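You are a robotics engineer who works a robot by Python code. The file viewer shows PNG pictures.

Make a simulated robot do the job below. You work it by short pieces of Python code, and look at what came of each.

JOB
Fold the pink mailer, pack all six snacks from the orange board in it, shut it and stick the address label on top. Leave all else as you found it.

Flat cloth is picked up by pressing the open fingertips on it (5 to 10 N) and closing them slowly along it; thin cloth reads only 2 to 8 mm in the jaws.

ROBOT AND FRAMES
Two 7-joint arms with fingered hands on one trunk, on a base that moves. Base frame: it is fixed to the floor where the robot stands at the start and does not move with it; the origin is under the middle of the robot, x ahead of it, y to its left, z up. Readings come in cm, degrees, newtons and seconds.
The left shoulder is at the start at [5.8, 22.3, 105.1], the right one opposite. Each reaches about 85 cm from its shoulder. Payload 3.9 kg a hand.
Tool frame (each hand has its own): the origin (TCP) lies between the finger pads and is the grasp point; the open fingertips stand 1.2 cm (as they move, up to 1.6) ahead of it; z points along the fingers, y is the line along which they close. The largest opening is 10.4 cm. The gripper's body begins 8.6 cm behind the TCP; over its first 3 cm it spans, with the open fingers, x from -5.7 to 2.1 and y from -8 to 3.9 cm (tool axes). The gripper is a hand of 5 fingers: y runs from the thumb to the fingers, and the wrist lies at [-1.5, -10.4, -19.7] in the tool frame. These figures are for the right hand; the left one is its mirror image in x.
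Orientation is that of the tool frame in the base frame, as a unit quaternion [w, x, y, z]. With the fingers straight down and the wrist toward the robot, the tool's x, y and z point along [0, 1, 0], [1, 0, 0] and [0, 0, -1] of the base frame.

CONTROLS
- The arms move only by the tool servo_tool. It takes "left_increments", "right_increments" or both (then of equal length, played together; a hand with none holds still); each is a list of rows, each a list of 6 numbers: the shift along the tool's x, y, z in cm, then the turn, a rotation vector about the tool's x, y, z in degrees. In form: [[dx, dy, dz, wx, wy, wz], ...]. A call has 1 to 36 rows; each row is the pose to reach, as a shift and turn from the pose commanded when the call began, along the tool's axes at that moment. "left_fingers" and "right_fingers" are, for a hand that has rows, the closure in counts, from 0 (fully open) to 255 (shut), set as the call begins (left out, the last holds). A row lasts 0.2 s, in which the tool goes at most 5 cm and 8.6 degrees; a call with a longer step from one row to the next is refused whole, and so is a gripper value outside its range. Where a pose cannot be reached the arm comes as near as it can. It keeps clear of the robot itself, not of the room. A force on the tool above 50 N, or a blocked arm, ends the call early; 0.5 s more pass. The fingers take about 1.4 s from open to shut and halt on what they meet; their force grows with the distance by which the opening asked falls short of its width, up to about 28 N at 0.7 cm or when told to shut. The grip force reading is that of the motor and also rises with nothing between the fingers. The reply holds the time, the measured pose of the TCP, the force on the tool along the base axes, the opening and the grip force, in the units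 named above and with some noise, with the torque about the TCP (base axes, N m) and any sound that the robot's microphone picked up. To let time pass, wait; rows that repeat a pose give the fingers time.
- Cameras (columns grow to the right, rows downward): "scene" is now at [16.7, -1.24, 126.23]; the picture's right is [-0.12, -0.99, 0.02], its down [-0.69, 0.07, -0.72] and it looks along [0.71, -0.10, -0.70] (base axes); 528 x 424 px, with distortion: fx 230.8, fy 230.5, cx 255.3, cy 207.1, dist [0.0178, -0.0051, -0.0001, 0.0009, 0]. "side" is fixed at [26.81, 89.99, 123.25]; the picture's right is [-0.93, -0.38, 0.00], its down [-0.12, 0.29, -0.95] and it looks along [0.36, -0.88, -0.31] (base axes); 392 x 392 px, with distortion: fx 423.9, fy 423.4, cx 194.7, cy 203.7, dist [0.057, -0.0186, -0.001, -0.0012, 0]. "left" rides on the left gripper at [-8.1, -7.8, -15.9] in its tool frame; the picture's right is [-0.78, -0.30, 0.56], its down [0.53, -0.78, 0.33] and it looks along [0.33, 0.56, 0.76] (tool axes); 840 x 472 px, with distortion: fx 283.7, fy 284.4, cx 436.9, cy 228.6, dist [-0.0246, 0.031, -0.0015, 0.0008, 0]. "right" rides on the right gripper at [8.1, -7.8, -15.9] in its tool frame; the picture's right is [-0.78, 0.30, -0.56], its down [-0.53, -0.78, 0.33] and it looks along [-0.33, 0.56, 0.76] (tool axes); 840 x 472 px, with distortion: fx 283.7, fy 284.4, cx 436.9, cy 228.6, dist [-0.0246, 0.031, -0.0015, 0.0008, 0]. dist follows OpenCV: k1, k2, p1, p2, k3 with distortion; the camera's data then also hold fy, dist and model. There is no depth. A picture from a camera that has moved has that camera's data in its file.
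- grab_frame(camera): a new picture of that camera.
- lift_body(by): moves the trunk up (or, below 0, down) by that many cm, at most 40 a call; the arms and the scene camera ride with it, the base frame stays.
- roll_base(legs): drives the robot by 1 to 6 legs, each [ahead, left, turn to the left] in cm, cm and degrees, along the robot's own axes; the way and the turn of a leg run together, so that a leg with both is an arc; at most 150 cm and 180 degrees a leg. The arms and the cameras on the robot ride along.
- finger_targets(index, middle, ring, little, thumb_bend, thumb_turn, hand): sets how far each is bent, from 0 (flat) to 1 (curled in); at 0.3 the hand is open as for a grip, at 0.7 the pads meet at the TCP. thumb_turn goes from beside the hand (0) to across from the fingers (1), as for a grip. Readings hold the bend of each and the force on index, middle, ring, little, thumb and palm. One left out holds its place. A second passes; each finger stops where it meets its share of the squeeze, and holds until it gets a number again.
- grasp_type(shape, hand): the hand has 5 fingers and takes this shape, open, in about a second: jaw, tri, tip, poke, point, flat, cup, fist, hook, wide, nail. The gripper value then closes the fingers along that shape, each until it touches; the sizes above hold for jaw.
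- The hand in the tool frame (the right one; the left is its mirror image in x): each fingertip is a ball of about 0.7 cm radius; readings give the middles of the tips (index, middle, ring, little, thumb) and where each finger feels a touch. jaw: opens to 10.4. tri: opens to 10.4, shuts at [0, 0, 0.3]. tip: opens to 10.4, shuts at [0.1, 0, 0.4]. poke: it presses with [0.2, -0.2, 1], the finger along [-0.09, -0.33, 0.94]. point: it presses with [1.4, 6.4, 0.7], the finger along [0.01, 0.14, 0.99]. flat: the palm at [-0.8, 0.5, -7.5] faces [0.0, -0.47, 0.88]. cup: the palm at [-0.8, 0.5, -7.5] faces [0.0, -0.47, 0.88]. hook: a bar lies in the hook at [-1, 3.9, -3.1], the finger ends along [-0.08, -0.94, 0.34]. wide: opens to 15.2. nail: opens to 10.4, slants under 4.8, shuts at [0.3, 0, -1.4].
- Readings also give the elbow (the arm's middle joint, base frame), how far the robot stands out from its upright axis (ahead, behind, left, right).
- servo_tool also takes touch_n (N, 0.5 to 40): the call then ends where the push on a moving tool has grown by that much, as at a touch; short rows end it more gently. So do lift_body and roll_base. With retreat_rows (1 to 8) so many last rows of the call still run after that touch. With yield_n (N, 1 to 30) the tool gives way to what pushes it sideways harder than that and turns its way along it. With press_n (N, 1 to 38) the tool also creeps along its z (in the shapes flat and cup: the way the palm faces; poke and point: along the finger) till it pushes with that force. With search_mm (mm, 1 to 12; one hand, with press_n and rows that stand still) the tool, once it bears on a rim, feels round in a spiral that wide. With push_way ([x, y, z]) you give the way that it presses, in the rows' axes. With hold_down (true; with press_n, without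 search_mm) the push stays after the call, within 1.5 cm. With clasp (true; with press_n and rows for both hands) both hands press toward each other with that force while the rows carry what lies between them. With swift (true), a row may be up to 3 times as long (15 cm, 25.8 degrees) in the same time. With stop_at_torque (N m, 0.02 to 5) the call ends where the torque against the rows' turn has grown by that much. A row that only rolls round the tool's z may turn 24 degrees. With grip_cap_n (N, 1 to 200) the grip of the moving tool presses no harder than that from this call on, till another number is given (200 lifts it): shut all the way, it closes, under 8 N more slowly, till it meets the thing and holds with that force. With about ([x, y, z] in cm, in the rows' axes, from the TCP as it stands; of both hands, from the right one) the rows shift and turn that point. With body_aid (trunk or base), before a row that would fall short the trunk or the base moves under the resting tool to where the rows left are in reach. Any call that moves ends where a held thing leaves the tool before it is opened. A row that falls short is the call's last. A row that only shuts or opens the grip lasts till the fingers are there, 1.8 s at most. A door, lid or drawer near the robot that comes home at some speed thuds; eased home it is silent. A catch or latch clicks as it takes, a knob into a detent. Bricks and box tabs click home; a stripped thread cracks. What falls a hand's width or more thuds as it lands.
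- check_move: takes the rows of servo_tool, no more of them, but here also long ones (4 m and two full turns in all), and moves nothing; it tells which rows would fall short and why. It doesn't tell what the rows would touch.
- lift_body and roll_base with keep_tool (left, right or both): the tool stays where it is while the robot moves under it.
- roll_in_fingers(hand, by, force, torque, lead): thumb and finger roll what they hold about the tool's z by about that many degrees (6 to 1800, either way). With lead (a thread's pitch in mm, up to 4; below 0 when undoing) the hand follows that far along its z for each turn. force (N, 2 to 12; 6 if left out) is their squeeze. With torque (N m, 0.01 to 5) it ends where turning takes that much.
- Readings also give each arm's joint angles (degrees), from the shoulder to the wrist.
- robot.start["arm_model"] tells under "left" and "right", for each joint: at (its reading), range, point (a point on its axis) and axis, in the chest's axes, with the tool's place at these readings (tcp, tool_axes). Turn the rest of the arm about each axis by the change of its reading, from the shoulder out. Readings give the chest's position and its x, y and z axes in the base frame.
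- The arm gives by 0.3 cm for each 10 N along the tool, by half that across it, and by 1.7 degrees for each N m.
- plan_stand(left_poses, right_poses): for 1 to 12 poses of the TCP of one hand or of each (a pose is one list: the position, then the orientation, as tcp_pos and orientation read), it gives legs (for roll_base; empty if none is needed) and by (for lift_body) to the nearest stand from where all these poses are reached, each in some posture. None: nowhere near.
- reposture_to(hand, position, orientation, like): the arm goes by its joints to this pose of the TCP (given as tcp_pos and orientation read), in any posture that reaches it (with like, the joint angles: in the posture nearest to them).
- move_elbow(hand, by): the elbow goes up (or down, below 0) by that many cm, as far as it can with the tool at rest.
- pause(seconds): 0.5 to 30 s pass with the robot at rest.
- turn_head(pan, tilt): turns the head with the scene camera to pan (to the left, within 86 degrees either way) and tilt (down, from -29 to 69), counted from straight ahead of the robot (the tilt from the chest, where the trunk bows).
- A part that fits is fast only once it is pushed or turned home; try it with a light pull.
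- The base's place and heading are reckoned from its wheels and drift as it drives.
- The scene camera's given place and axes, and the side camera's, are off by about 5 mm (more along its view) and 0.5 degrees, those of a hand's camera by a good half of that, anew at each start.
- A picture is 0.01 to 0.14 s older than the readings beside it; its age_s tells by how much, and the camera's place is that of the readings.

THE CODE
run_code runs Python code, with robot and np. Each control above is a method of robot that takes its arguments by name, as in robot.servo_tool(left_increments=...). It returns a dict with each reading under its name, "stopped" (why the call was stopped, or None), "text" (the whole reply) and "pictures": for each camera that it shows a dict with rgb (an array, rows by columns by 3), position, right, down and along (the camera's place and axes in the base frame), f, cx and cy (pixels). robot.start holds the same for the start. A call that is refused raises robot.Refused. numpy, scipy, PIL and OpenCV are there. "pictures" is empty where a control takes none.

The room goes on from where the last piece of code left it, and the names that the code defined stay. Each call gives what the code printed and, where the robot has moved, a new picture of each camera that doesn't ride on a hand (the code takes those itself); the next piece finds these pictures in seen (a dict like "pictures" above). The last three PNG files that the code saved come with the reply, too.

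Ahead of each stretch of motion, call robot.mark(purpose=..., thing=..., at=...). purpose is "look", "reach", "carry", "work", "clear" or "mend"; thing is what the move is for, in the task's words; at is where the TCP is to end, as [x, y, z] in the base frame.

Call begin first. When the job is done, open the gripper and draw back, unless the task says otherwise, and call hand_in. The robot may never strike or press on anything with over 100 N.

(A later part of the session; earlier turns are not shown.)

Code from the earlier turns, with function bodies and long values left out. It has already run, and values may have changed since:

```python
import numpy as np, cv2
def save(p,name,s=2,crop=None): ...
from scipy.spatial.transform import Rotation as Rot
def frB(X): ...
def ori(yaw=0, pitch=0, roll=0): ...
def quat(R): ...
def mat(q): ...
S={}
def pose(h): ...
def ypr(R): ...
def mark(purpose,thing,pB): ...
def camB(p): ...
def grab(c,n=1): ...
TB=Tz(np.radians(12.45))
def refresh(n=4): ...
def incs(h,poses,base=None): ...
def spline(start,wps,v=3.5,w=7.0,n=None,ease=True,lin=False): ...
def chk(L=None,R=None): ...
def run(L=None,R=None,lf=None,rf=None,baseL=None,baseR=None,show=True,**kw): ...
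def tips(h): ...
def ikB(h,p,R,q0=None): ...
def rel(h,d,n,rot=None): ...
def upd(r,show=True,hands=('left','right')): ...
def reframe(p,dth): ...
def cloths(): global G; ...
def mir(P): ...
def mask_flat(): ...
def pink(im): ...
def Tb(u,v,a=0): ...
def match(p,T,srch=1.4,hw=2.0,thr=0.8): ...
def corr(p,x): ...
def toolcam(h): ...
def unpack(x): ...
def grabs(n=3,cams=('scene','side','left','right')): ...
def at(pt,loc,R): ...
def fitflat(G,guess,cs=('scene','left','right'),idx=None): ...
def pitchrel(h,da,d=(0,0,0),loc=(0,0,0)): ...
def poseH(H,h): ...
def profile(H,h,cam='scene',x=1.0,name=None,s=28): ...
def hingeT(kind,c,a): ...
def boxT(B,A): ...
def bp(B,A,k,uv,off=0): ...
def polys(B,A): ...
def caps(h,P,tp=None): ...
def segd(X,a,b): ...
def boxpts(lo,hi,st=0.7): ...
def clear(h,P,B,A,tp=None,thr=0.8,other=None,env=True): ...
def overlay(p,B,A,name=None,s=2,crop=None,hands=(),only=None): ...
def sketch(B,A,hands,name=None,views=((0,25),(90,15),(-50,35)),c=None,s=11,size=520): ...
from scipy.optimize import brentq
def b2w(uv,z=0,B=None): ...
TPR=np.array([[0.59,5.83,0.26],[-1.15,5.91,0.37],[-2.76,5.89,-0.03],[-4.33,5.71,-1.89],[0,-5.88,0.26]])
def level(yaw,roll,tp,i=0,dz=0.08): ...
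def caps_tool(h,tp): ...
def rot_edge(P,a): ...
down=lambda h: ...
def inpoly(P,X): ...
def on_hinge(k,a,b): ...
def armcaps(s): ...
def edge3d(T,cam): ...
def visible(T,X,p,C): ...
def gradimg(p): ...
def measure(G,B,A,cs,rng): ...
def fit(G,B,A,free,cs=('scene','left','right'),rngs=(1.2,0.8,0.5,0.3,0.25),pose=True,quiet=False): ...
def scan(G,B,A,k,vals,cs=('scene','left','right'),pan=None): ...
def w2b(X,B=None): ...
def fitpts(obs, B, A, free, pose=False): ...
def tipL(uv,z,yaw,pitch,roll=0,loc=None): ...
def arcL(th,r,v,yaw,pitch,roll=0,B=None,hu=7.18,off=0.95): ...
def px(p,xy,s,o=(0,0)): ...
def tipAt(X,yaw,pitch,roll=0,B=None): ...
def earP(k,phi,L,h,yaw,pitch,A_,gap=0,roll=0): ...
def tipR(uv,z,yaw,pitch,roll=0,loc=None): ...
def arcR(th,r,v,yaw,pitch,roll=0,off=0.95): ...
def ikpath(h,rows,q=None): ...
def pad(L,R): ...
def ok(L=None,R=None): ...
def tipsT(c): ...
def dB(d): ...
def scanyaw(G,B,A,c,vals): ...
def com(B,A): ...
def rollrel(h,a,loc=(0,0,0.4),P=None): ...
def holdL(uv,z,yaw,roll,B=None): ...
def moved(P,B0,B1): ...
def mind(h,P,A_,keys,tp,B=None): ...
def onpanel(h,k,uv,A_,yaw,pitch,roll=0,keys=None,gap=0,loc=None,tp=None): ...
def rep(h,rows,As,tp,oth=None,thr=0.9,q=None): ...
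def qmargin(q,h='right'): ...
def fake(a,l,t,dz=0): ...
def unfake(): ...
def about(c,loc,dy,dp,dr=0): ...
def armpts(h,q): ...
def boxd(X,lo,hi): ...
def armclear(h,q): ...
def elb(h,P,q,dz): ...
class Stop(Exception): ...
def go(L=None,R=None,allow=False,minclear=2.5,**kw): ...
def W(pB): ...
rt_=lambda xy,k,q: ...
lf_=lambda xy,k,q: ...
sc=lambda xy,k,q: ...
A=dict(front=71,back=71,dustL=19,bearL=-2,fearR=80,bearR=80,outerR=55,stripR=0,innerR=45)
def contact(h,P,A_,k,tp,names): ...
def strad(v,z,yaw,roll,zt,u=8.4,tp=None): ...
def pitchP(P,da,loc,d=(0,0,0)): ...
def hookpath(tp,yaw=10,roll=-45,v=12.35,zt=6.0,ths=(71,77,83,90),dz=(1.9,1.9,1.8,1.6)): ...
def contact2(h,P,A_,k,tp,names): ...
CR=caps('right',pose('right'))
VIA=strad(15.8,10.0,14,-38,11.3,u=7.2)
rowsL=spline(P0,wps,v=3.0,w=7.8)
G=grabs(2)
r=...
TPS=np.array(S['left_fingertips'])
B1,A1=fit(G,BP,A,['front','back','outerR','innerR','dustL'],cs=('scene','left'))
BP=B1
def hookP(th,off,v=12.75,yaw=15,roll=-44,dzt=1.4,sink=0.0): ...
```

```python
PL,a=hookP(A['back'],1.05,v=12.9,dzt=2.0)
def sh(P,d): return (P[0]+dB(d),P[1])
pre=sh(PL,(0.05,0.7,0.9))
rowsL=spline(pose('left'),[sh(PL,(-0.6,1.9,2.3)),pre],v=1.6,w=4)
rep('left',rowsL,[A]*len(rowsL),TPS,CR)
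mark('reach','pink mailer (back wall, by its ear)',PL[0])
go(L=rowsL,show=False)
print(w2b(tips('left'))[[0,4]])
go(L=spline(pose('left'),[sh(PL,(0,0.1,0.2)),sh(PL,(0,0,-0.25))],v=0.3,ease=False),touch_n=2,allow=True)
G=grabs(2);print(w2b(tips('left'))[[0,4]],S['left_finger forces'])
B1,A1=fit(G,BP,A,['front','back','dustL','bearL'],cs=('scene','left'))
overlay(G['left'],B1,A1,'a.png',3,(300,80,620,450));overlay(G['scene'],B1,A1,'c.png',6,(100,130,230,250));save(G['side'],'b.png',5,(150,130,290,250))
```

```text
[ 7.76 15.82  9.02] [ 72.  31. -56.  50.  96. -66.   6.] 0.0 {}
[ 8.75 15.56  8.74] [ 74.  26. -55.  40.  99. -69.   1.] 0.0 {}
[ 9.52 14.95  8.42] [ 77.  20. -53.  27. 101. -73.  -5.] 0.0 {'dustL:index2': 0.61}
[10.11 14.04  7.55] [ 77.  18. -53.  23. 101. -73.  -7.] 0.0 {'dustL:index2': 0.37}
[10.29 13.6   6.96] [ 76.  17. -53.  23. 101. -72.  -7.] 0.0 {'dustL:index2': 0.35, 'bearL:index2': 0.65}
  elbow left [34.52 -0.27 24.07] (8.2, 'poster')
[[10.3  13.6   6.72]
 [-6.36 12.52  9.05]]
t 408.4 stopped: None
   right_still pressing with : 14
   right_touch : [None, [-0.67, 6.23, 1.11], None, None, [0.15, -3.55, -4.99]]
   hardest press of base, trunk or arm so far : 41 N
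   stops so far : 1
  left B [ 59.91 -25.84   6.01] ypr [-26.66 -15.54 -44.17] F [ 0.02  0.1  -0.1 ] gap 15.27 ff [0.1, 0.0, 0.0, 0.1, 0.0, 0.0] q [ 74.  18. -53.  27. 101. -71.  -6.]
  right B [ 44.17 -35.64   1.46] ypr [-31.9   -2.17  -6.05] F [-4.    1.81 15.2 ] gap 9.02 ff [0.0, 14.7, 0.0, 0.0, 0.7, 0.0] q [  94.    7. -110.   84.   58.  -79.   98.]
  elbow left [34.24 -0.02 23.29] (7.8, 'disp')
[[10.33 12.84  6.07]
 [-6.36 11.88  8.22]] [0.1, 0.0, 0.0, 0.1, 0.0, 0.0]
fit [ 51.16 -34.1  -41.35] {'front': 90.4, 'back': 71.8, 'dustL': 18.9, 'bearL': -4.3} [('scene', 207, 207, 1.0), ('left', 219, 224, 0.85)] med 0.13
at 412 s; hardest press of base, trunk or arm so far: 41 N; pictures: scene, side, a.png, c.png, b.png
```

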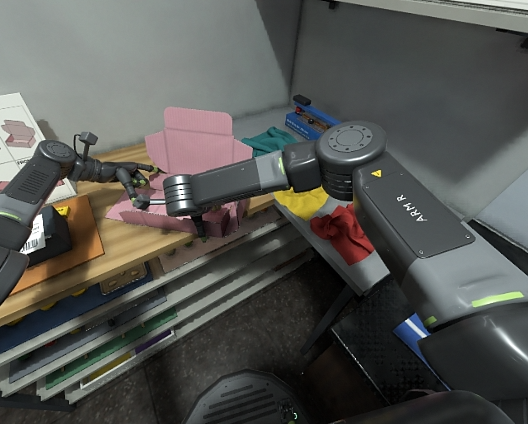

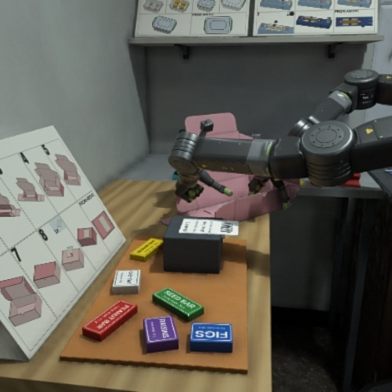

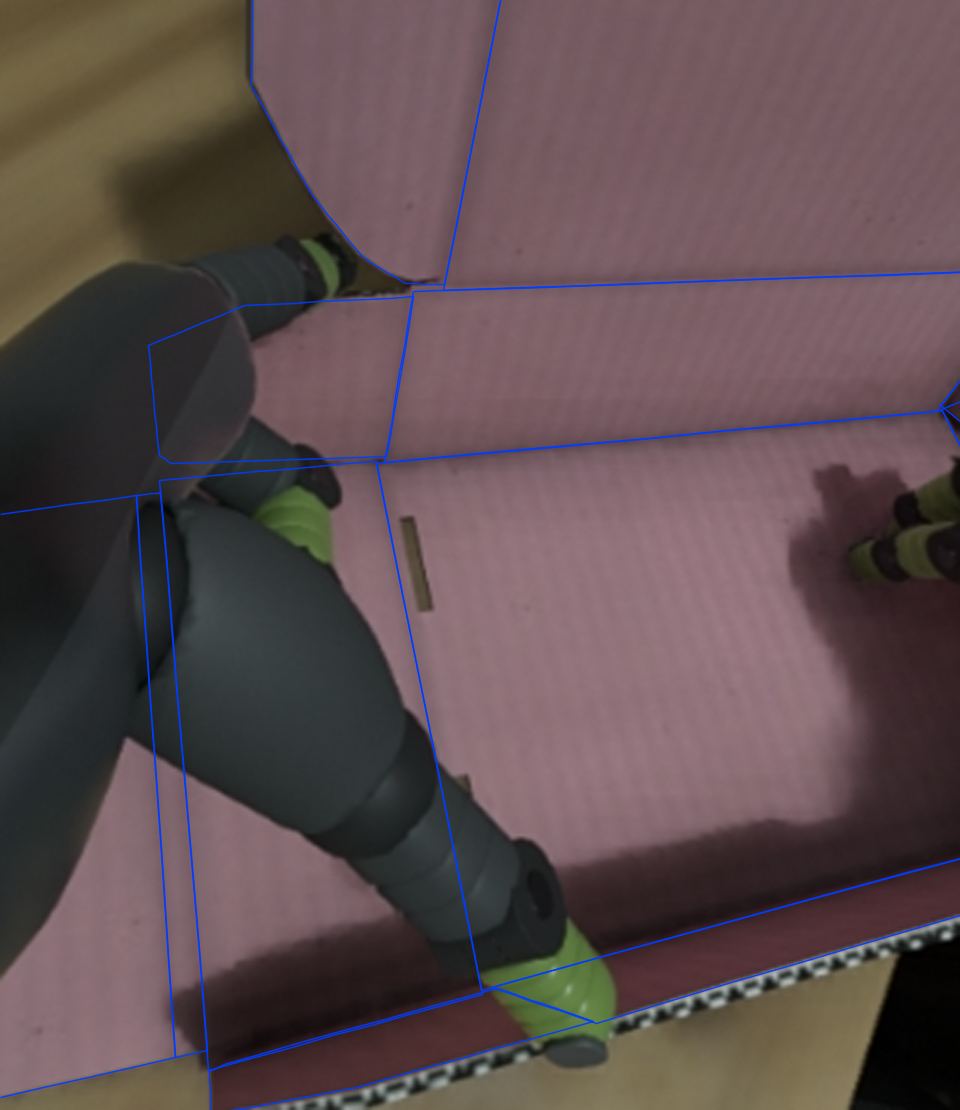

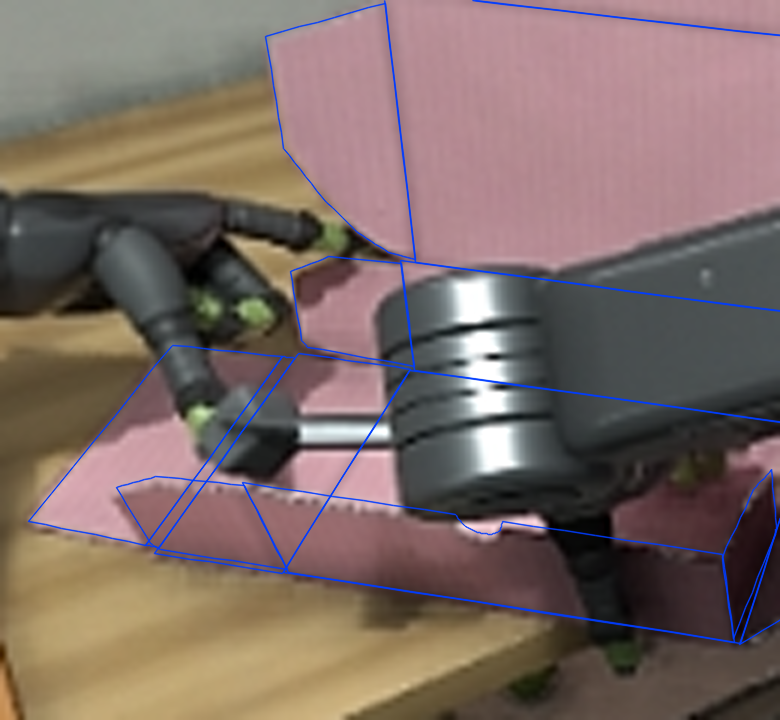

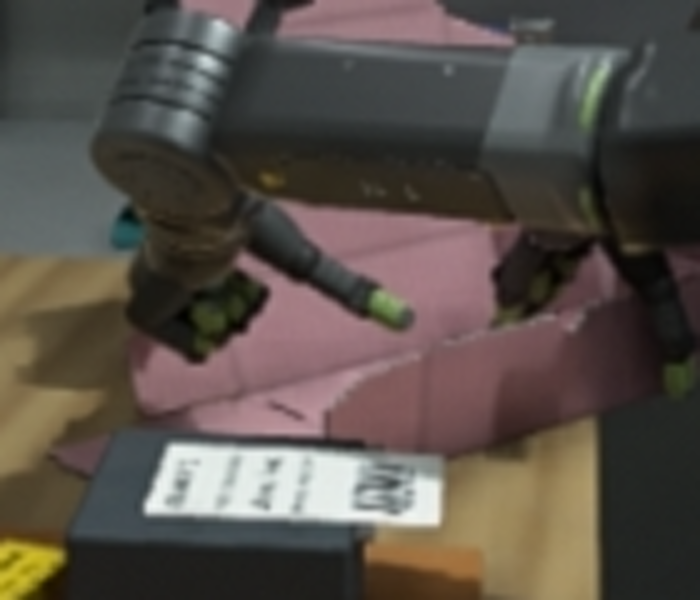

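```python
P0=pose('left')
rows=[sh(P0,d) for d in[(-0.05,0,-0.2),(-0.15,0,-0.38),(-0.45,0,-0.36),(-0.8,0,-0.27),(-1.15,0,-0.19),(-1.5,0,-0.13),(-1.8,0,-0.1)]]
mark('work','pink mailer (back wall upright)',rows[-1][0])
go(L=rows,touch_n=6,allow=True)
G=grabs(2);print(w2b(tips('left'))[[0,4]],S['left_finger forces'])
B1,A1=fit(G,BP,dict(A,back=scan(G,BP,A,'back',np.arange(68,96,1.),pan=['lid','tuck'])),['front','back','dustL','bearL'],cs=('scene','left'))
overlay(G['left'],B1,A1,'a.png',3,(300,80,620,450));overlay(G['scene'],B1,A1,'c.png',4,(90,90,300,270))
```

```text
t 415.4 stopped: None
   left_touch : [[-0.84, 9.1, -1.54], None, None, None, None]
   right_still pressing with : 14
   right_touch : [None, [-0.7, 6.2, 1.09], None, None, [0.25, -3.63, -5.03]]
   hardest press of base, trunk or arm so far : 41 N
   stops so far : 1
  left B [ 58.85 -24.7    6.  ] ypr [-26.91 -14.9  -44.28] F [2.42 1.21 3.7 ] gap 15.55 ff [4.1, 0.0, 0.0, 0.0, 0.1, 0.0] q [ 70.  24. -52.  39. 100. -69.  -1.]
  right B [ 44.17 -35.66   1.45] ypr [-31.99  -2.14  -6.21] F [-4.2   1.85 14.9 ] gap 9.02 ff [0.0, 14.4, 0.0, 0.1, 0.6, 0.0] q [  94.    7. -110.   84.   58.  -79.   98.]
  elbow left [33.28  3.51 21.41] (7.0, 'disp')
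[[ 9.   13.32  6.42]
 [-7.93 12.02  8.15]] [4.1, 0.0, 0.0, 0.0, 0.1, 0.0]
scan back 74.0 0.83
fit [ 51.14 -34.07 -41.41] {'front': 91.3, 'back': 75.0, 'dustL': 18.1, 'bearL': 12.9} [('scene', 203, 203, 1.0), ('left', 224, 229, 0.88)] med 0.22
at 420 s; hardest press of base, trunk or arm so far: 41 N; pictures: scene, side, a.png, c.png
```

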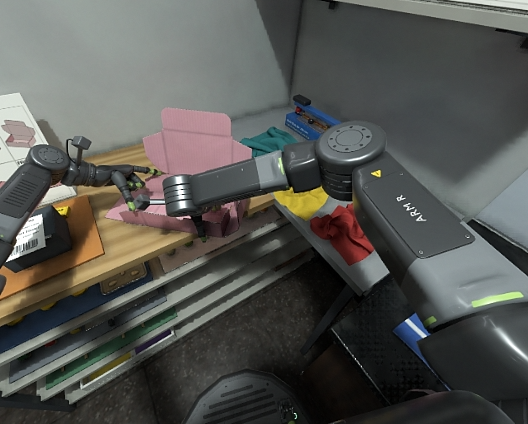

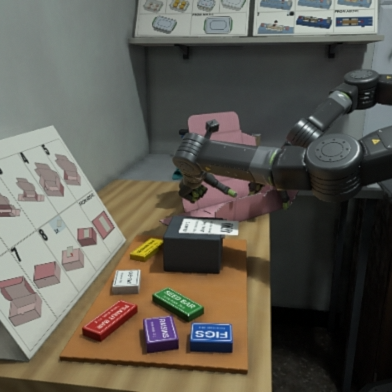

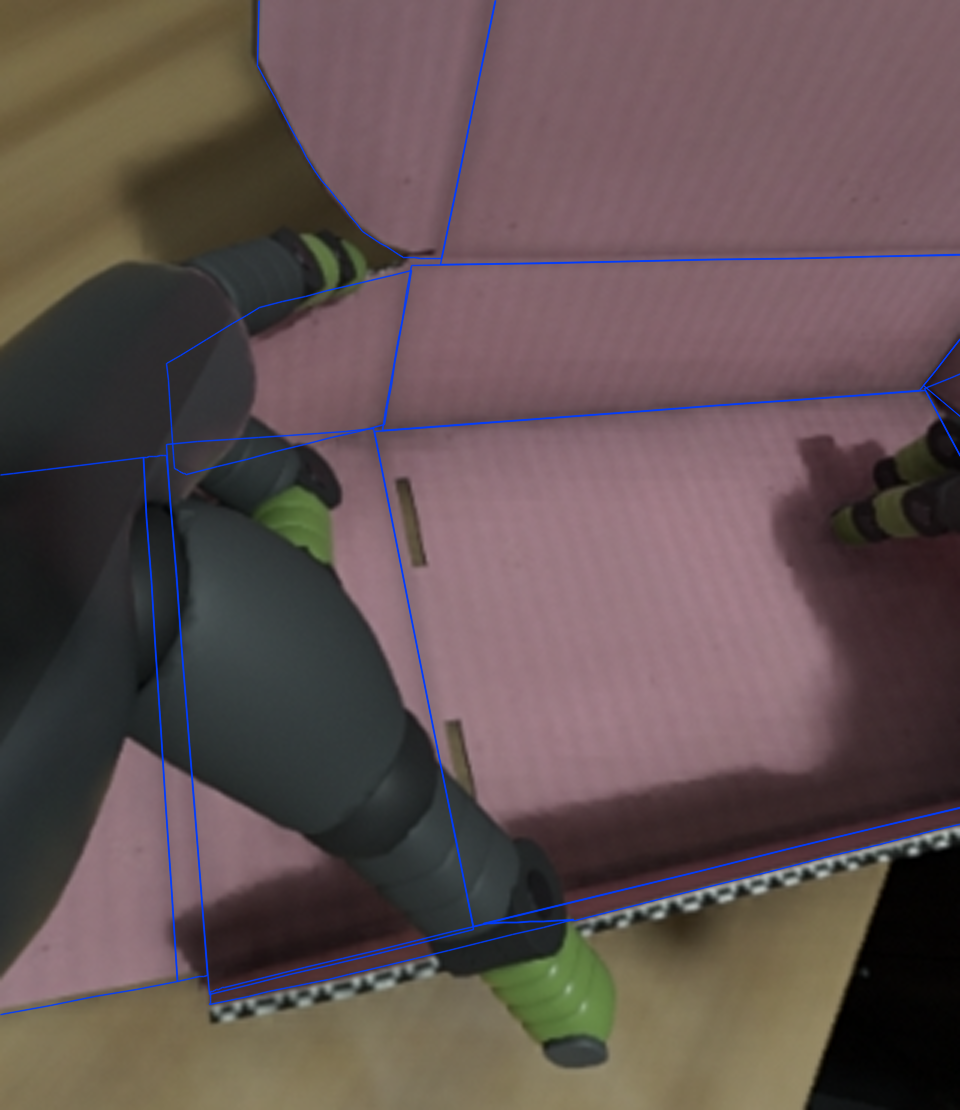

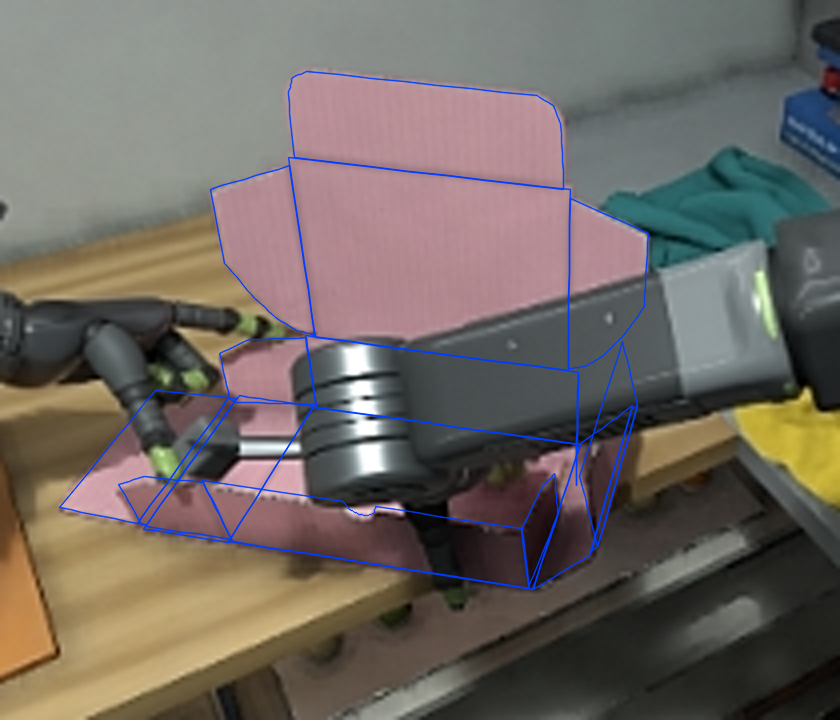

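```python
P0=pose('left')
rows=[sh(P0,d) for d in[(-0.1,0.25,0),(-0.4,0.45,0.02),(-0.8,0.5,0.06),(-1.2,0.5,0.1),(-1.5,0.5,0.12),(-1.5,0.5,0.12),(-1.5,0.5,0.12)]]
mark('work','pink mailer (back wall upright)',rows[-1][0])
go(L=rows,touch_n=7,allow=True)
def Fb(h):
    f=S.get(h+'_force');return Tb(*BP)[:3,:3].T@(TB[:3,:3].T@np.array(f))
G=grabs(2);print(w2b(tips('left'))[[0,4]],S['left_finger forces'],Fb('left'),S['left_fingertips'][0])
a=dict(A,back=scan(G,BP,A,'back',np.arange(68,96,1.),pan=['lid','tuck']));a['bearL']=scan(G,BP,a,'bearL',np.arange(0,80,2.),cs=('scene','left'))
B1,A1=fit(G,BP,a,['front','back','dustL','bearL'],cs=('scene','left'))
overlay(G['left'],B1,A1,'a.png',3,(300,80,620,450));overlay(G['scene'],B1,A1,'c.png',4,(90,90,300,270))
```

```text
t 422.7 stopped: None
   left_mean force : [0.92, -0.32, 5.68]
   left_touch : [[-1.02, 8.6, -0.98], None, None, None, None]
   right_mean force : [-4.04, -0.22, 14.49]
   right_still pressing with : 14
   right_touch : [None, [-0.68, 6.2, 1.15], None, None, [0.23, -3.49, -4.96]]
   hardest press of base, trunk or arm so far : 41 N
   stops so far : 1
  left B [ 57.95 -23.24   6.26] ypr [-27.79 -14.01 -44.28] F [0.81 0.43 5.7 ] gap 14.89 ff [5.7, 0.0, 0.0, 0.0, 0.0, 0.1] q [ 68.  28. -51.  46. 100. -69.   1.]
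  right B [ 44.16 -35.64   1.48] ypr [-32.17  -1.91  -6.09] F [-3.73  1.64 15.6 ] gap 9.09 ff [0.0, 14.7, 0.1, 0.0, 0.4, 0.0] q [  94.    7. -110.   83.   58.  -79.   98.]
  elbow left [32.79  5.93 20.73] (6.9, 'disp')
[[ 6.75 13.15  6.56]
 [-9.59 12.55  8.32]] [5.7, 0.0, 0.0, 0.0, 0.0, 0.1] [0.32 0.86 5.7 ] [-1.25, 8.51, -1.3]
scan back 89.0 0.83
scan bearL 20.0 0.52
fit [ 50.96 -34.04 -41.41] {'front': 94.1, 'back': 91.0, 'dustL': 19.7, 'bearL': 19.4} [('scene', 193, 193, 1.0), ('left', 218, 221, 0.95)] med 0.11
at 427 s; hardest press of base, trunk or arm so far: 41 N; pictures: scene, side, a.png, c.png
```

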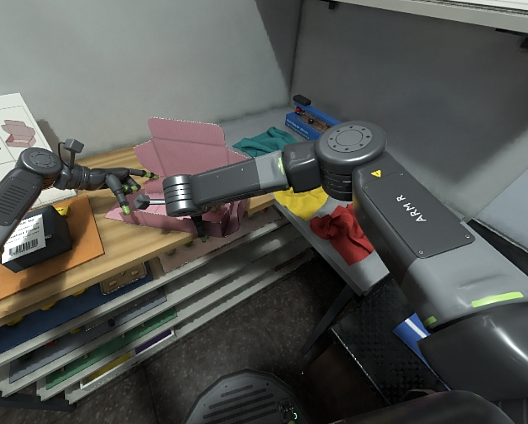

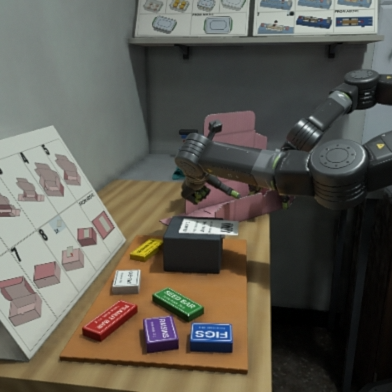

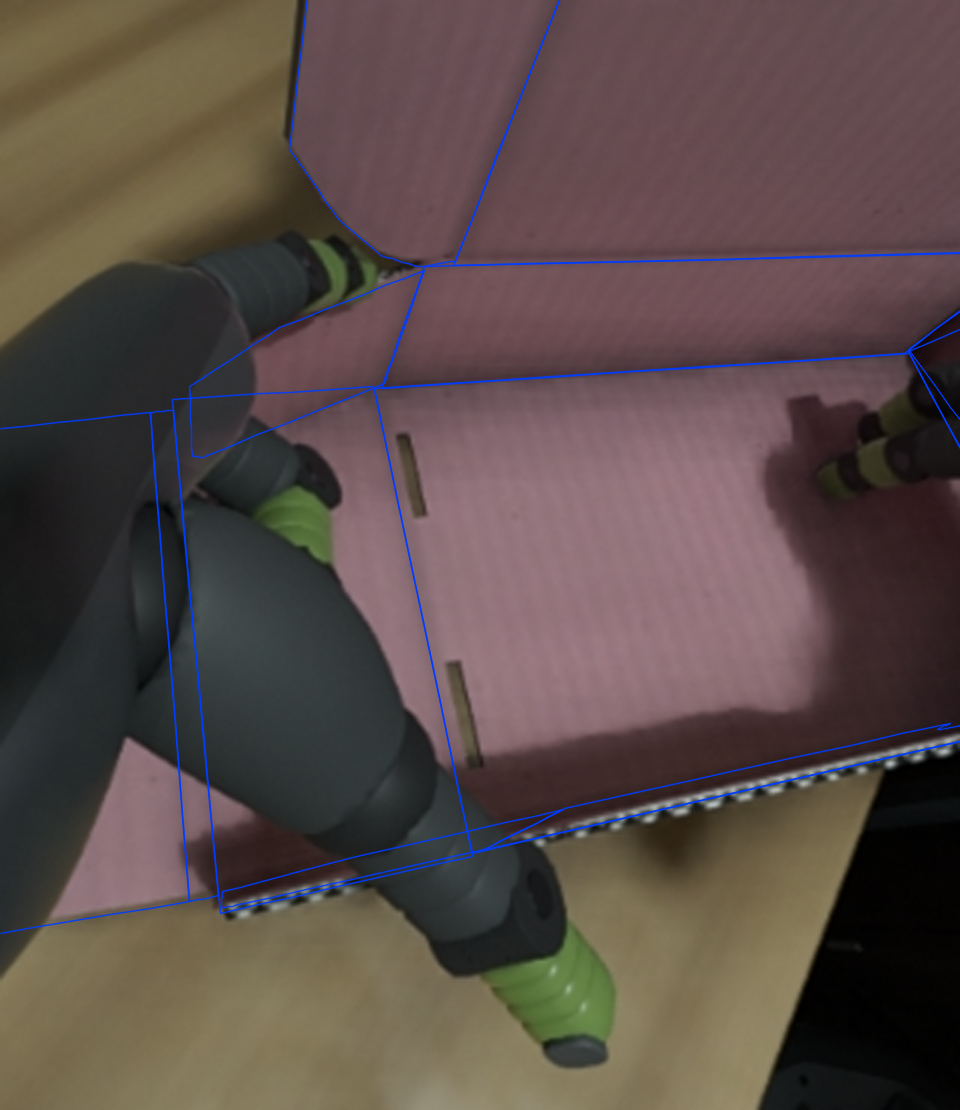

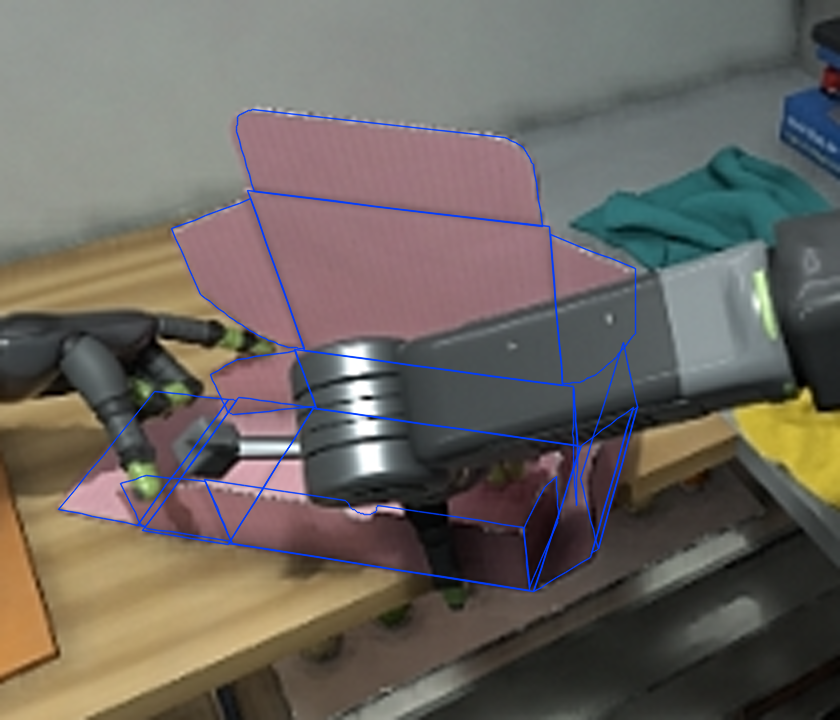

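```python
mark('work','pink mailer (hold both walls)',pose('left')[0])
upd(robot.finger_targets(thumb_bend=0.2,hand='left'))
print(S['left_fingertips'],S['left_bend'],w2b(tips('left'))[[0,4]],Fb('left'))
G=grabs(2)
B1,A1=fit(G,BP,dict(A,back=90,front=90,bearL=19),['front','back','dustL','bearL'],cs=('scene','left','right'))
overlay(G['left'],B1,A1,'a.png',3,(300,80,620,450),hands=[caps('left',pose('left'))[8:10]])
```

```text
t 428.6 stopped: None
   left_mean force : [0.59, 0.28, 5.74]
   left_touch : [[-0.93, 8.5, -0.91], None, None, None, None]
   right_mean force : [-2.89, -0.25, 13.71]
   right_still pressing with : 14
   right_touch : [None, [-0.68, 6.22, 0.97], None, None, [0.24, -3.6, -4.98]]
   hardest press of base, trunk or arm so far : 41 N
   stops so far : 1
  left B [ 57.98 -23.25   6.26] ypr [-27.89 -13.96 -44.47] F [ 0.51 -0.01  5.8 ] gap 13.84 ff [6.0, 0.0, 0.1, 0.1, 0.0, 0.0] q [ 68.  28. -51.  46. 100. -69.   1.]
  right B [ 44.2  -35.67   1.44] ypr [-32.16  -2.07  -6.12] F [-3.06  0.06 13.8 ] gap 9.0 ff [0.0, 13.8, 0.0, 0.1, 0.9, 0.0] q [  94.    7. -110.   83.   58.  -79.   98.]
[[-1.23, 8.53, -1.11], [0.96, -0.68, -5.69], [2.52, -0.95, -6.19], [3.64, -0.89, -6.68], [-0.13, -6.8, -0.16]] [0.11, 1.0, 1.0, 1.0, 0.09, 0.97] [[ 6.78 13.03  6.42]
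 [-8.55 12.16  7.63]] [0.39 0.33 5.8 ]
fit [ 51.09 -34.01 -41.44] {'front': 90.1, 'back': 90.5, 'dustL': 18.5, 'bearL': 19.0} [('scene', 197, 197, 1.0), ('left', 215, 221, 0.93), ('right', 124, 125, 0.87)] med 0.26
at 433 s; hardest press of base, trunk or arm so far: 41 N; pictures: scene, side, a.png
```

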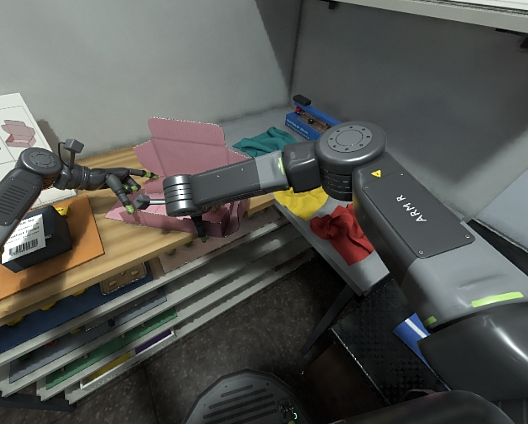

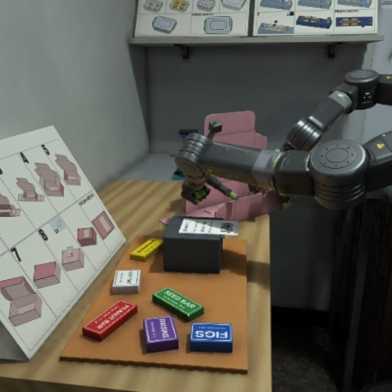

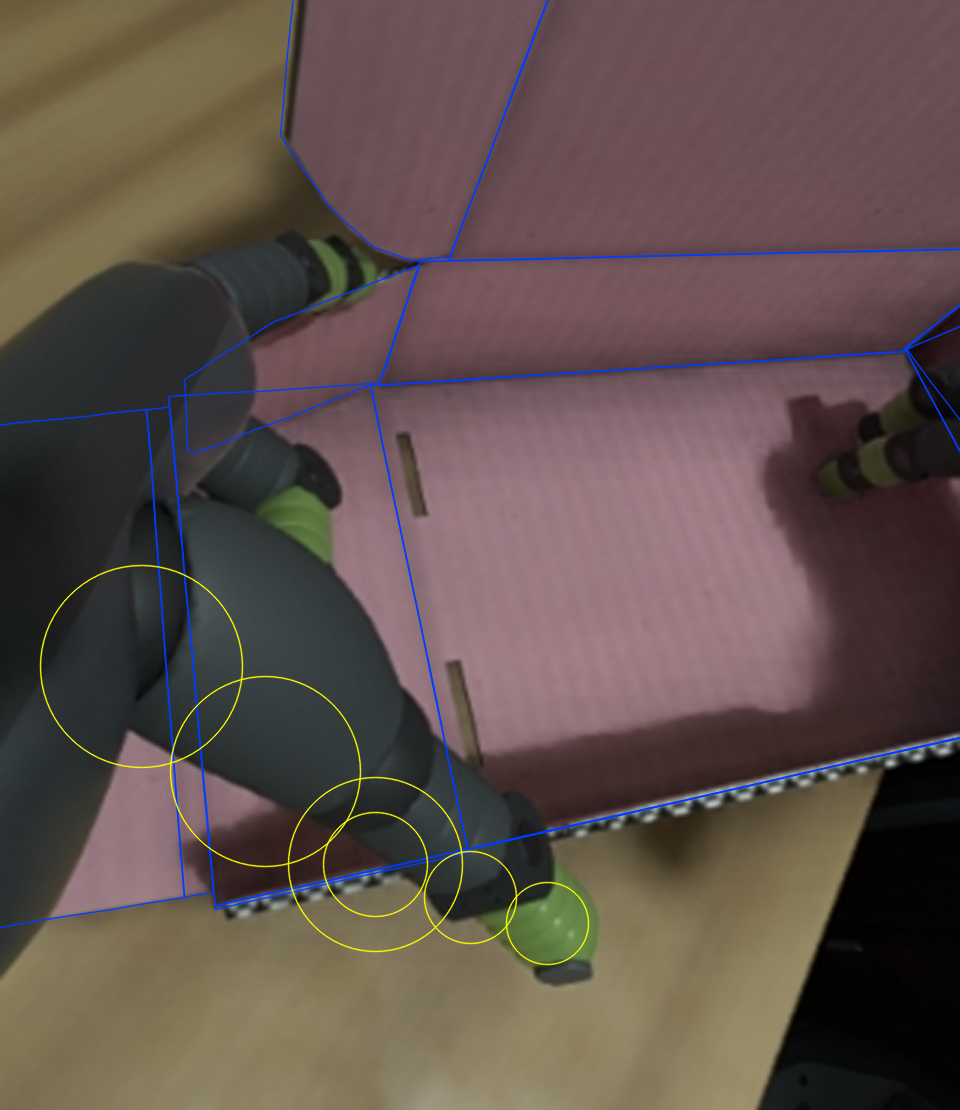

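```python
BP=B1;A.update(front=90,back=90,bearL=19,bearR=87,fearR=87)
def rotabout(P,c,rv,d=(0,0,0)):
    Rr=Rot.from_rotvec(np.radians(rv)).as_matrix();return (c+Rr@(P[0]-c)+np.array(d,float),Rr@P[1])
P0=pose('left');c=P0[0]+P0[1]@np.array([-0.95,8.5,-0.9]);th=np.array(S['left_fingertips'][4])
rows=[]
for y_,p_ in((2.5,0.5),(5,1.3),(6.5,2.4),(7,3.2),(7,3.9),(7,4.5),(7,5.0),(7,5.5),(7,6.0)):
    P=rotabout(P0,c,(0,0,y_));ax=Rot.from_euler('z',7,degrees=True).apply(dB((0,1)));P=rotabout(P,c,-ax*p_);rows.append(P);print(w2b(P[0]+P[1]@th))
mark('work','pink mailer (hold both walls)',rows[-1][0])
go(L=rows,touch_n=3,allow=True)
G=grabs(2);print(w2b(tips('left'))[[0,4]],S['left_finger forces'],Fb('left'),S['left_fingertips'],S['right_finger forces'])
B1,A1=fit(G,BP,A,['front','back','fearL','bearL'],cs=('scene','left','right'))
overlay(G['left'],B1,A1,'a.png',3,(300,80,620,450));overlay(G['scene'],B1,A1,'c.png',4,(90,90,300,270))
```

```text
[-8.57 11.56  7.5 ]
[-8.5  10.9   7.29]
[-8.46 10.5   6.99]
[-8.45 10.37  6.78]
[-8.45 10.37  6.59]
[-8.46 10.37  6.43]
[-8.46 10.37  6.3 ]
[-8.46 10.37  6.17]
[-8.46 10.37  6.03]
t 436.1 stopped: None
   left_touch : [[-0.87, 8.48, -1.0], None, None, None, None]
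   right_still pressing with : 14
   right_touch : [None, [-0.74, 6.14, 1.2], None, None, [0.23, -3.61, -5.03]]
   hardest press of base, trunk or arm so far : 41 N
   stops so far : 1
  left B [ 57.3  -24.06   5.45] ypr [-26.5   -6.06 -45.28] F [1.51 0.79 5.5 ] gap 13.79 ff [5.8, 0.0, 0.1, 0.1, 0.2, 0.0] q [ 61.  34. -52.  61.  98. -56.  10.]
  right B [ 44.2  -35.67   1.47] ypr [-32.    -2.07  -6.12] F [-4.23  0.32 13.4 ] gap 8.94 ff [0.0, 12.9, 0.0, 0.0, 0.6, 0.1] q [  94.    6. -110.   83.   58.  -79.   98.]
  elbow left [31.38  9.66 18.47] (4.8, 'disp')
[[ 6.43 13.15  6.44]
 [-8.59 10.35  6.16]] [5.8, 0.0, 0.1, 0.1, 0.2, 0.0] [0.6  1.59 5.5 ] [[-1.15, 8.41, -1.14], [0.96, -0.68, -5.69], [2.52, -0.95, -6.19], [3.64, -0.89, -6.68], [-0.13, -6.8, -0.16]] [0.0, 12.9, 0.0, 0.0, 0.6, 0.1]
fit [ 51.19 -33.97 -41.26] {'front': 93.6, 'back': 91.7, 'fearL': -0.3, 'bearL': 24.7} [('scene', 190, 190, 0.99), ('left', 200, 203, 0.92), ('right', 118, 120, 0.84)] med 0.18
at 437 s; hardest press of base, trunk or arm so far: 41 N; pictures: scene, side, a.png, c.png
```

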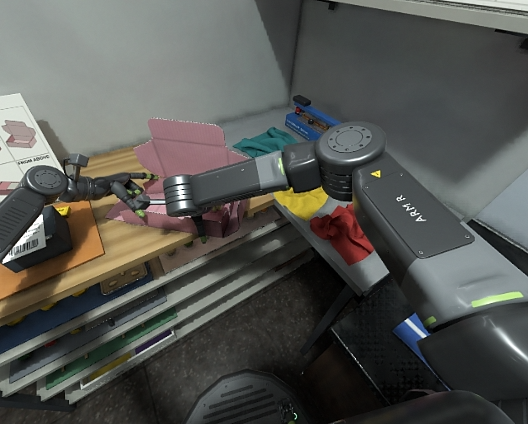

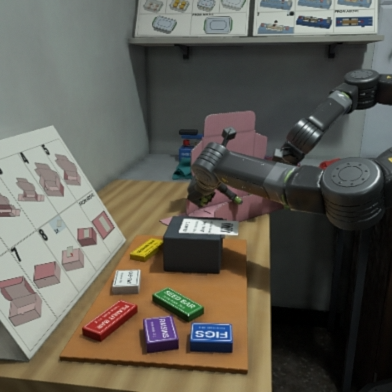

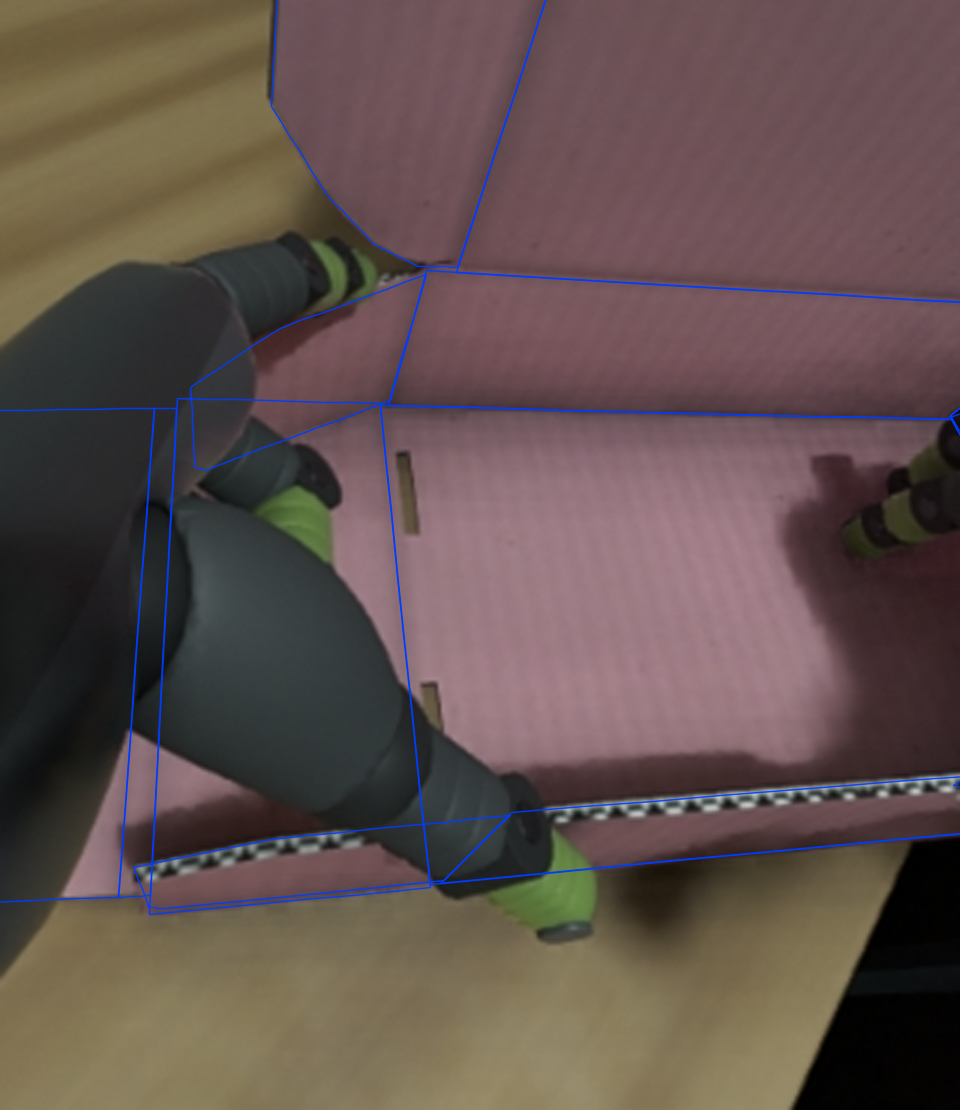

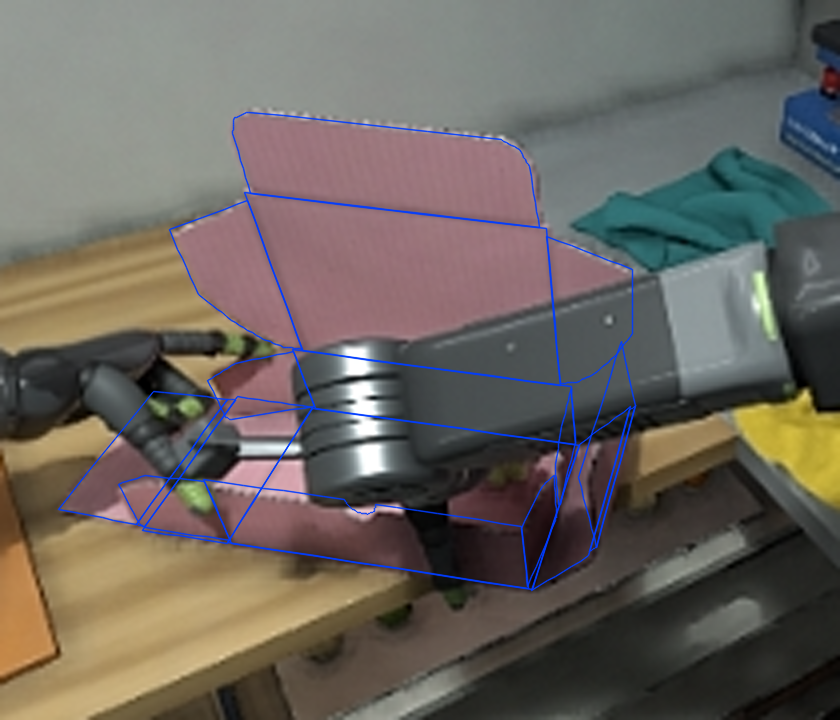

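```python
B1,A1=fit(G,BP,dict(A,bearL=24),['front','back','lid','tuck','dustR','outerR','innerR'],cs=('scene','left','right'))
BP=np.array([51.1,-33.99,-41.38]);A.update(back=91,front=91,bearL=24)
CL=caps('left',pose('left'))
def tipsR(g):
    z=0.2+0.25*np.sin(np.pi*np.clip((11.7-g)/10.3,0,1)*0.7)
    return np.array([[0,g/2,z],[-0.87,-0.38,-4.64],[-2.44,-0.73,-5.58],[-3.61,-0.83,-6.33],[0,-g/2,z-0.05]])
def pinchR(u,C,th,g,roll=-10):
    return at(b2w((u,C[0]),C[1]),tipsR(g)[0],ori(90+BP[2],th,roll))
VR=pinchR(0.3,(-16.8,15.0),22,11.7)
P0=pose('right')
wps=[(P0[0]+dB((-0.7,0.1,2.5)),P0[1]),(P0[0]+dB((-1.6,0.3,7.0)),P0[1]),tipR((-0.5,-7.5),13.5,35,4,-7,loc=TPR[0]),tipR((-0.5,-12.5),15.6,65,14,-9,loc=TPR[0]),VR]
rowsR=spline(P0,wps,v=2.8,w=7.5);print(len(rowsR))
rep('right',rowsR,[A]*len(rowsR),TPR,CL,thr=1.2)
print([armclear('right',x[0]) for x in ikpath('right',rowsR)])
```

```text
fit [ 51.2  -33.98 -41.13] {'front': 93.5, 'back': 90.6, 'lid': 1.4, 'tuck': -1.4, 'dustR': 2.3, 'outerR': 48.0, 'innerR': 47.3} [('scene', 191, 191, 1.0), ('left', 201, 201, 0.94), ('right', 118, 120, 0.86)] med 0.18
16
[ 1.2  -4.29  2.21] [  94.    7. -109.   84.   58.  -80.   98.] 0.0 {'front:thumb1': 0.68}
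[ 0.59 -4.15  4.79] [  97.    7. -107.   86.   60.  -83.   98.] 0.0 {}
[ 0.08 -4.    7.39] [  99.    7. -105.   88.   63.  -85.   97.] 0.0 {}
[-0.31 -4.11  9.47] [ 101.   10. -105.   93.   62.  -84.   94.] 0.0 {}
[-0.46 -5.02 11.22] [ 103.   15. -104.   99.   60.  -81.   89.] 0.0 {}
[-0.48 -6.33 12.62] [ 105.   21. -104.  105.   58.  -77.   84.] 0.0 {}
[-0.5 -7.5 13.5] [ 106.   27. -105.  110.   56.  -73.   78.] 0.0 {}
[-0.53 -8.49 14.11] [ 106.   32. -105.  114.   53.  -67.   73.] 0.0 {}
[-0.55 -9.58 14.66] [ 106.   38. -105.  117.   51.  -61.   66.] 0.0 {}
[ -0.54 -10.71  15.11] [ 106.   44. -106.  118.   51.  -53.   58.] 0.0 {}
[ -0.52 -11.82  15.45] [ 105.   49. -106.  119.   52.  -45.   48.] 0.0 {}
[ -0.48 -12.88  15.66] [ 106.   54. -108.  118.   58.  -36.   35.] 0.0 {}
[ -0.44 -13.97  15.66] [ 107.   57. -112.  115.   70.  -26.   17.] 0.0 {}
[ -0.41 -15.09  15.45] [ 108.   59. -114.  111.   94.  -20.  -12.] 0.0 {}
[ -0.33 -16.23  15.07] [  98.   62. -104.  106.  117.  -25.  -43.] 0.0 {}
[ -0.27 -16.8   14.84] [ 93.  62. -98. 103. 124. -29. -54.] 0.0 {}
[(18.8, 'bench'), (21.4, 'bench'), (24.0, 'bench'), (22.5, 'shelf'), (19.9, 'shelf'), (17.0, 'shelf'), (14.6, 'shelf'), (12.3, 'shelf'), (10.4, 'shelf'), (8.8, 'shelf'), (7.8, 'shelf'), (7.0, 'shelf'), (6.5, 'shelf'), (6.4, 'shelf'), (8.1, 'shelf'), (9.1, 'shelf')]
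at 437 s; hardest press of base, trunk or arm so far: 41 N; pictures: none, as the robot has not moved
```

```python
def Cpt(o,s,i,r,off=0.84):
    a=np.radians([o,o+s,o+s+i]);d=lambda t:np.array([-np.cos(t),np.sin(t)])
    H=np.array([-11.29,0.1])+6.54*d(a[0])+0.69*d(a[1]);n=np.array([-np.sin(a[2]),-np.cos(a[2])])
    return H+r*d(a[2])+off*n
def rollst(o,s,i,r,g,th=None,u=0.8):
    C=Cpt(o,s,i,r)
    if th is None: th=np.degrees(np.arccos(min(1,(C[0]+12.13)/g)))
    return pinchR(u,C,th,g),dict(A,outerR=o,stripR=s,innerR=i),g,th
ST=[rollst(48,0,48,4.6,5.6,26),rollst(62,0,51,4.6,5.6,27),rollst(76,0,57,4.5,5.6,28),rollst(86,0,66,4.3,5.6,29),rollst(90,0,78,4.1,5.6,30),rollst(90,0,90,4.0,5.6),rollst(90,0,105,3.9,5.6),rollst(90,0,118,3.9,5.6),
    rollst(90,0,130,3.6,4.5),rollst(90,2,140,3.5,4.0),rollst(90,20,140,3.3,3.15),rollst(90,50,130,3.2,2.3,0)]
q=ikpath('right',rowsR)[-1][0]
for P,a,g,th in ST:
    q,ep,er,pts=ikB('right',*P,q0=q);tp=tipsR(g)
    print(round(th),w2b(P[0]+P[1]@tp[0]),w2b(P[0]+P[1]@tp[4]),np.round(q),round(ep,1),armclear('right',q),clear('right',P,BP,a,tp=tp,thr=0.9,other=CL))
```

```text
26 [  0.8  -16.48  10.14] [  1.22 -21.54   7.76] [ 83.  58. -94.  99. 129. -24. -64.] 0.0 (11.8, 'shelf') {'innerR:index2': -0.15}
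27 [  0.8  -13.66  11.05] [  1.23 -18.67   8.59] [ 84.  54. -94.  98. 127. -22. -60.] 0.0 (12.1, 'shelf') {'innerR:index2': -0.15}
28 [  0.8  -10.58  10.98] [  1.25 -15.55   8.43] [ 83.  49. -94.  95. 126. -20. -58.] 0.0 (13.1, 'shelf') {'innerR:index2': -0.15}
29 [ 0.8  -8.39 10.07] [  1.26 -13.31   7.44] [ 81.  46. -92.  92. 125. -19. -59.] 0.0 (14.0, 'grey') {'innerR:index2': -0.12, 'stripR:thumb2': 0.44, 'innerR:thumb2': 0.49, 'outerR:thumb2': 0.7}
30 [ 0.8  -7.45  9.  ] [  1.28 -12.33   6.29] [ 78.  44. -90.  91. 125. -19. -61.] 0.0 (12.7, 'grey') {'innerR:index2': -0.15, 'outerR:thumb2': -0.05, 'stripR:thumb2': 0.01, 'bearR:thumb2': 0.37, 'innerR:thumb2': 0.57}
30 [ 0.8  -7.29  8.17] [  1.28 -12.16   5.44] [ 75.  43. -88.  90. 125. -19. -62.] 0.0 (11.8, 'grey') {'outerR:thumb2': -0.21, 'bearR:thumb2': -0.2, 'innerR:index2': -0.14, 'stripR:thumb2': 0.42}
31 [ 0.8  -7.31  7.13] [  1.29 -12.16   4.37] [ 73.  43. -86.  89. 125. -19. -64.] 0.0 (10.7, 'grey') {'bearR:thumb2': -0.24, 'outerR:thumb2': -0.22, 'innerR:index2': -0.13, 'fearR:thumb2': 0.78}
33 [ 0.8  -7.45  6.24] [  1.33 -12.16   3.25] [ 66.  43. -79.  87. 127. -21. -72.] 0.0 (8.6, 'grey') {'bearR:thumb2': -0.22, 'outerR:thumb2': -0.19, 'innerR:index2': -0.13, 'fearR:thumb2': 0.83, 'innerR:middle2': 0.88}
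23 [ 0.8  -7.99  5.66] [  1.1  -12.15   3.96] [ 83.  42. -98.  90. 116. -18. -49.] 0.0 (12.3, 'grey') {'bearR:thumb2': -0.23, 'outerR:thumb2': -0.21, 'innerR:index2': -0.15, 'fearR:thumb2': 0.61}
23 [ 0.8  -8.45  5.09] [  1.06 -12.15   3.59] [ 82.  42. -98.  90. 115. -18. -49.] 0.0 (11.9, 'grey') {'bearR:thumb2': -0.21, 'outerR:thumb2': -0.19, 'innerR:index2': -0.14, 'fearR:thumb2': 0.58, 'innerR:middle2': 0.73, 'stripR:middle2': 0.79}
18 [ 0.8  -9.14  4.47] [  0.96 -12.15   3.56] [  88.   40. -106.   90.  110.  -18.  -39.] 0.0 (13.2, 'grey') {'bearR:thumb2': -0.24, 'outerR:thumb2': -0.22, 'innerR:index2': -0.14, 'fearR:thumb2': 0.49, 'innerR:middle2': 0.52, 'stripR:middle2': 0.53, 'innerR:ring2': 0.9}
0 [ 0.8  -9.92  3.88] [  0.79 -12.22   3.93] [ 103.   29. -121.   87.  101.  -27.  -16.] 0.0 (14.0, 'shelf') {'bearR:thumb2': -0.2, 'outerR:thumb2': -0.16, 'innerR:index2': -0.15, 'fearR:thumb2': 0.38, 'innerR:thumb2': 0.61, 'outerR:index2': 0.62, 'stripR:middle2': 0.65}
at 437 s; hardest press of base, trunk or arm so far: 41 N; pictures: none, as the robot has not moved
```

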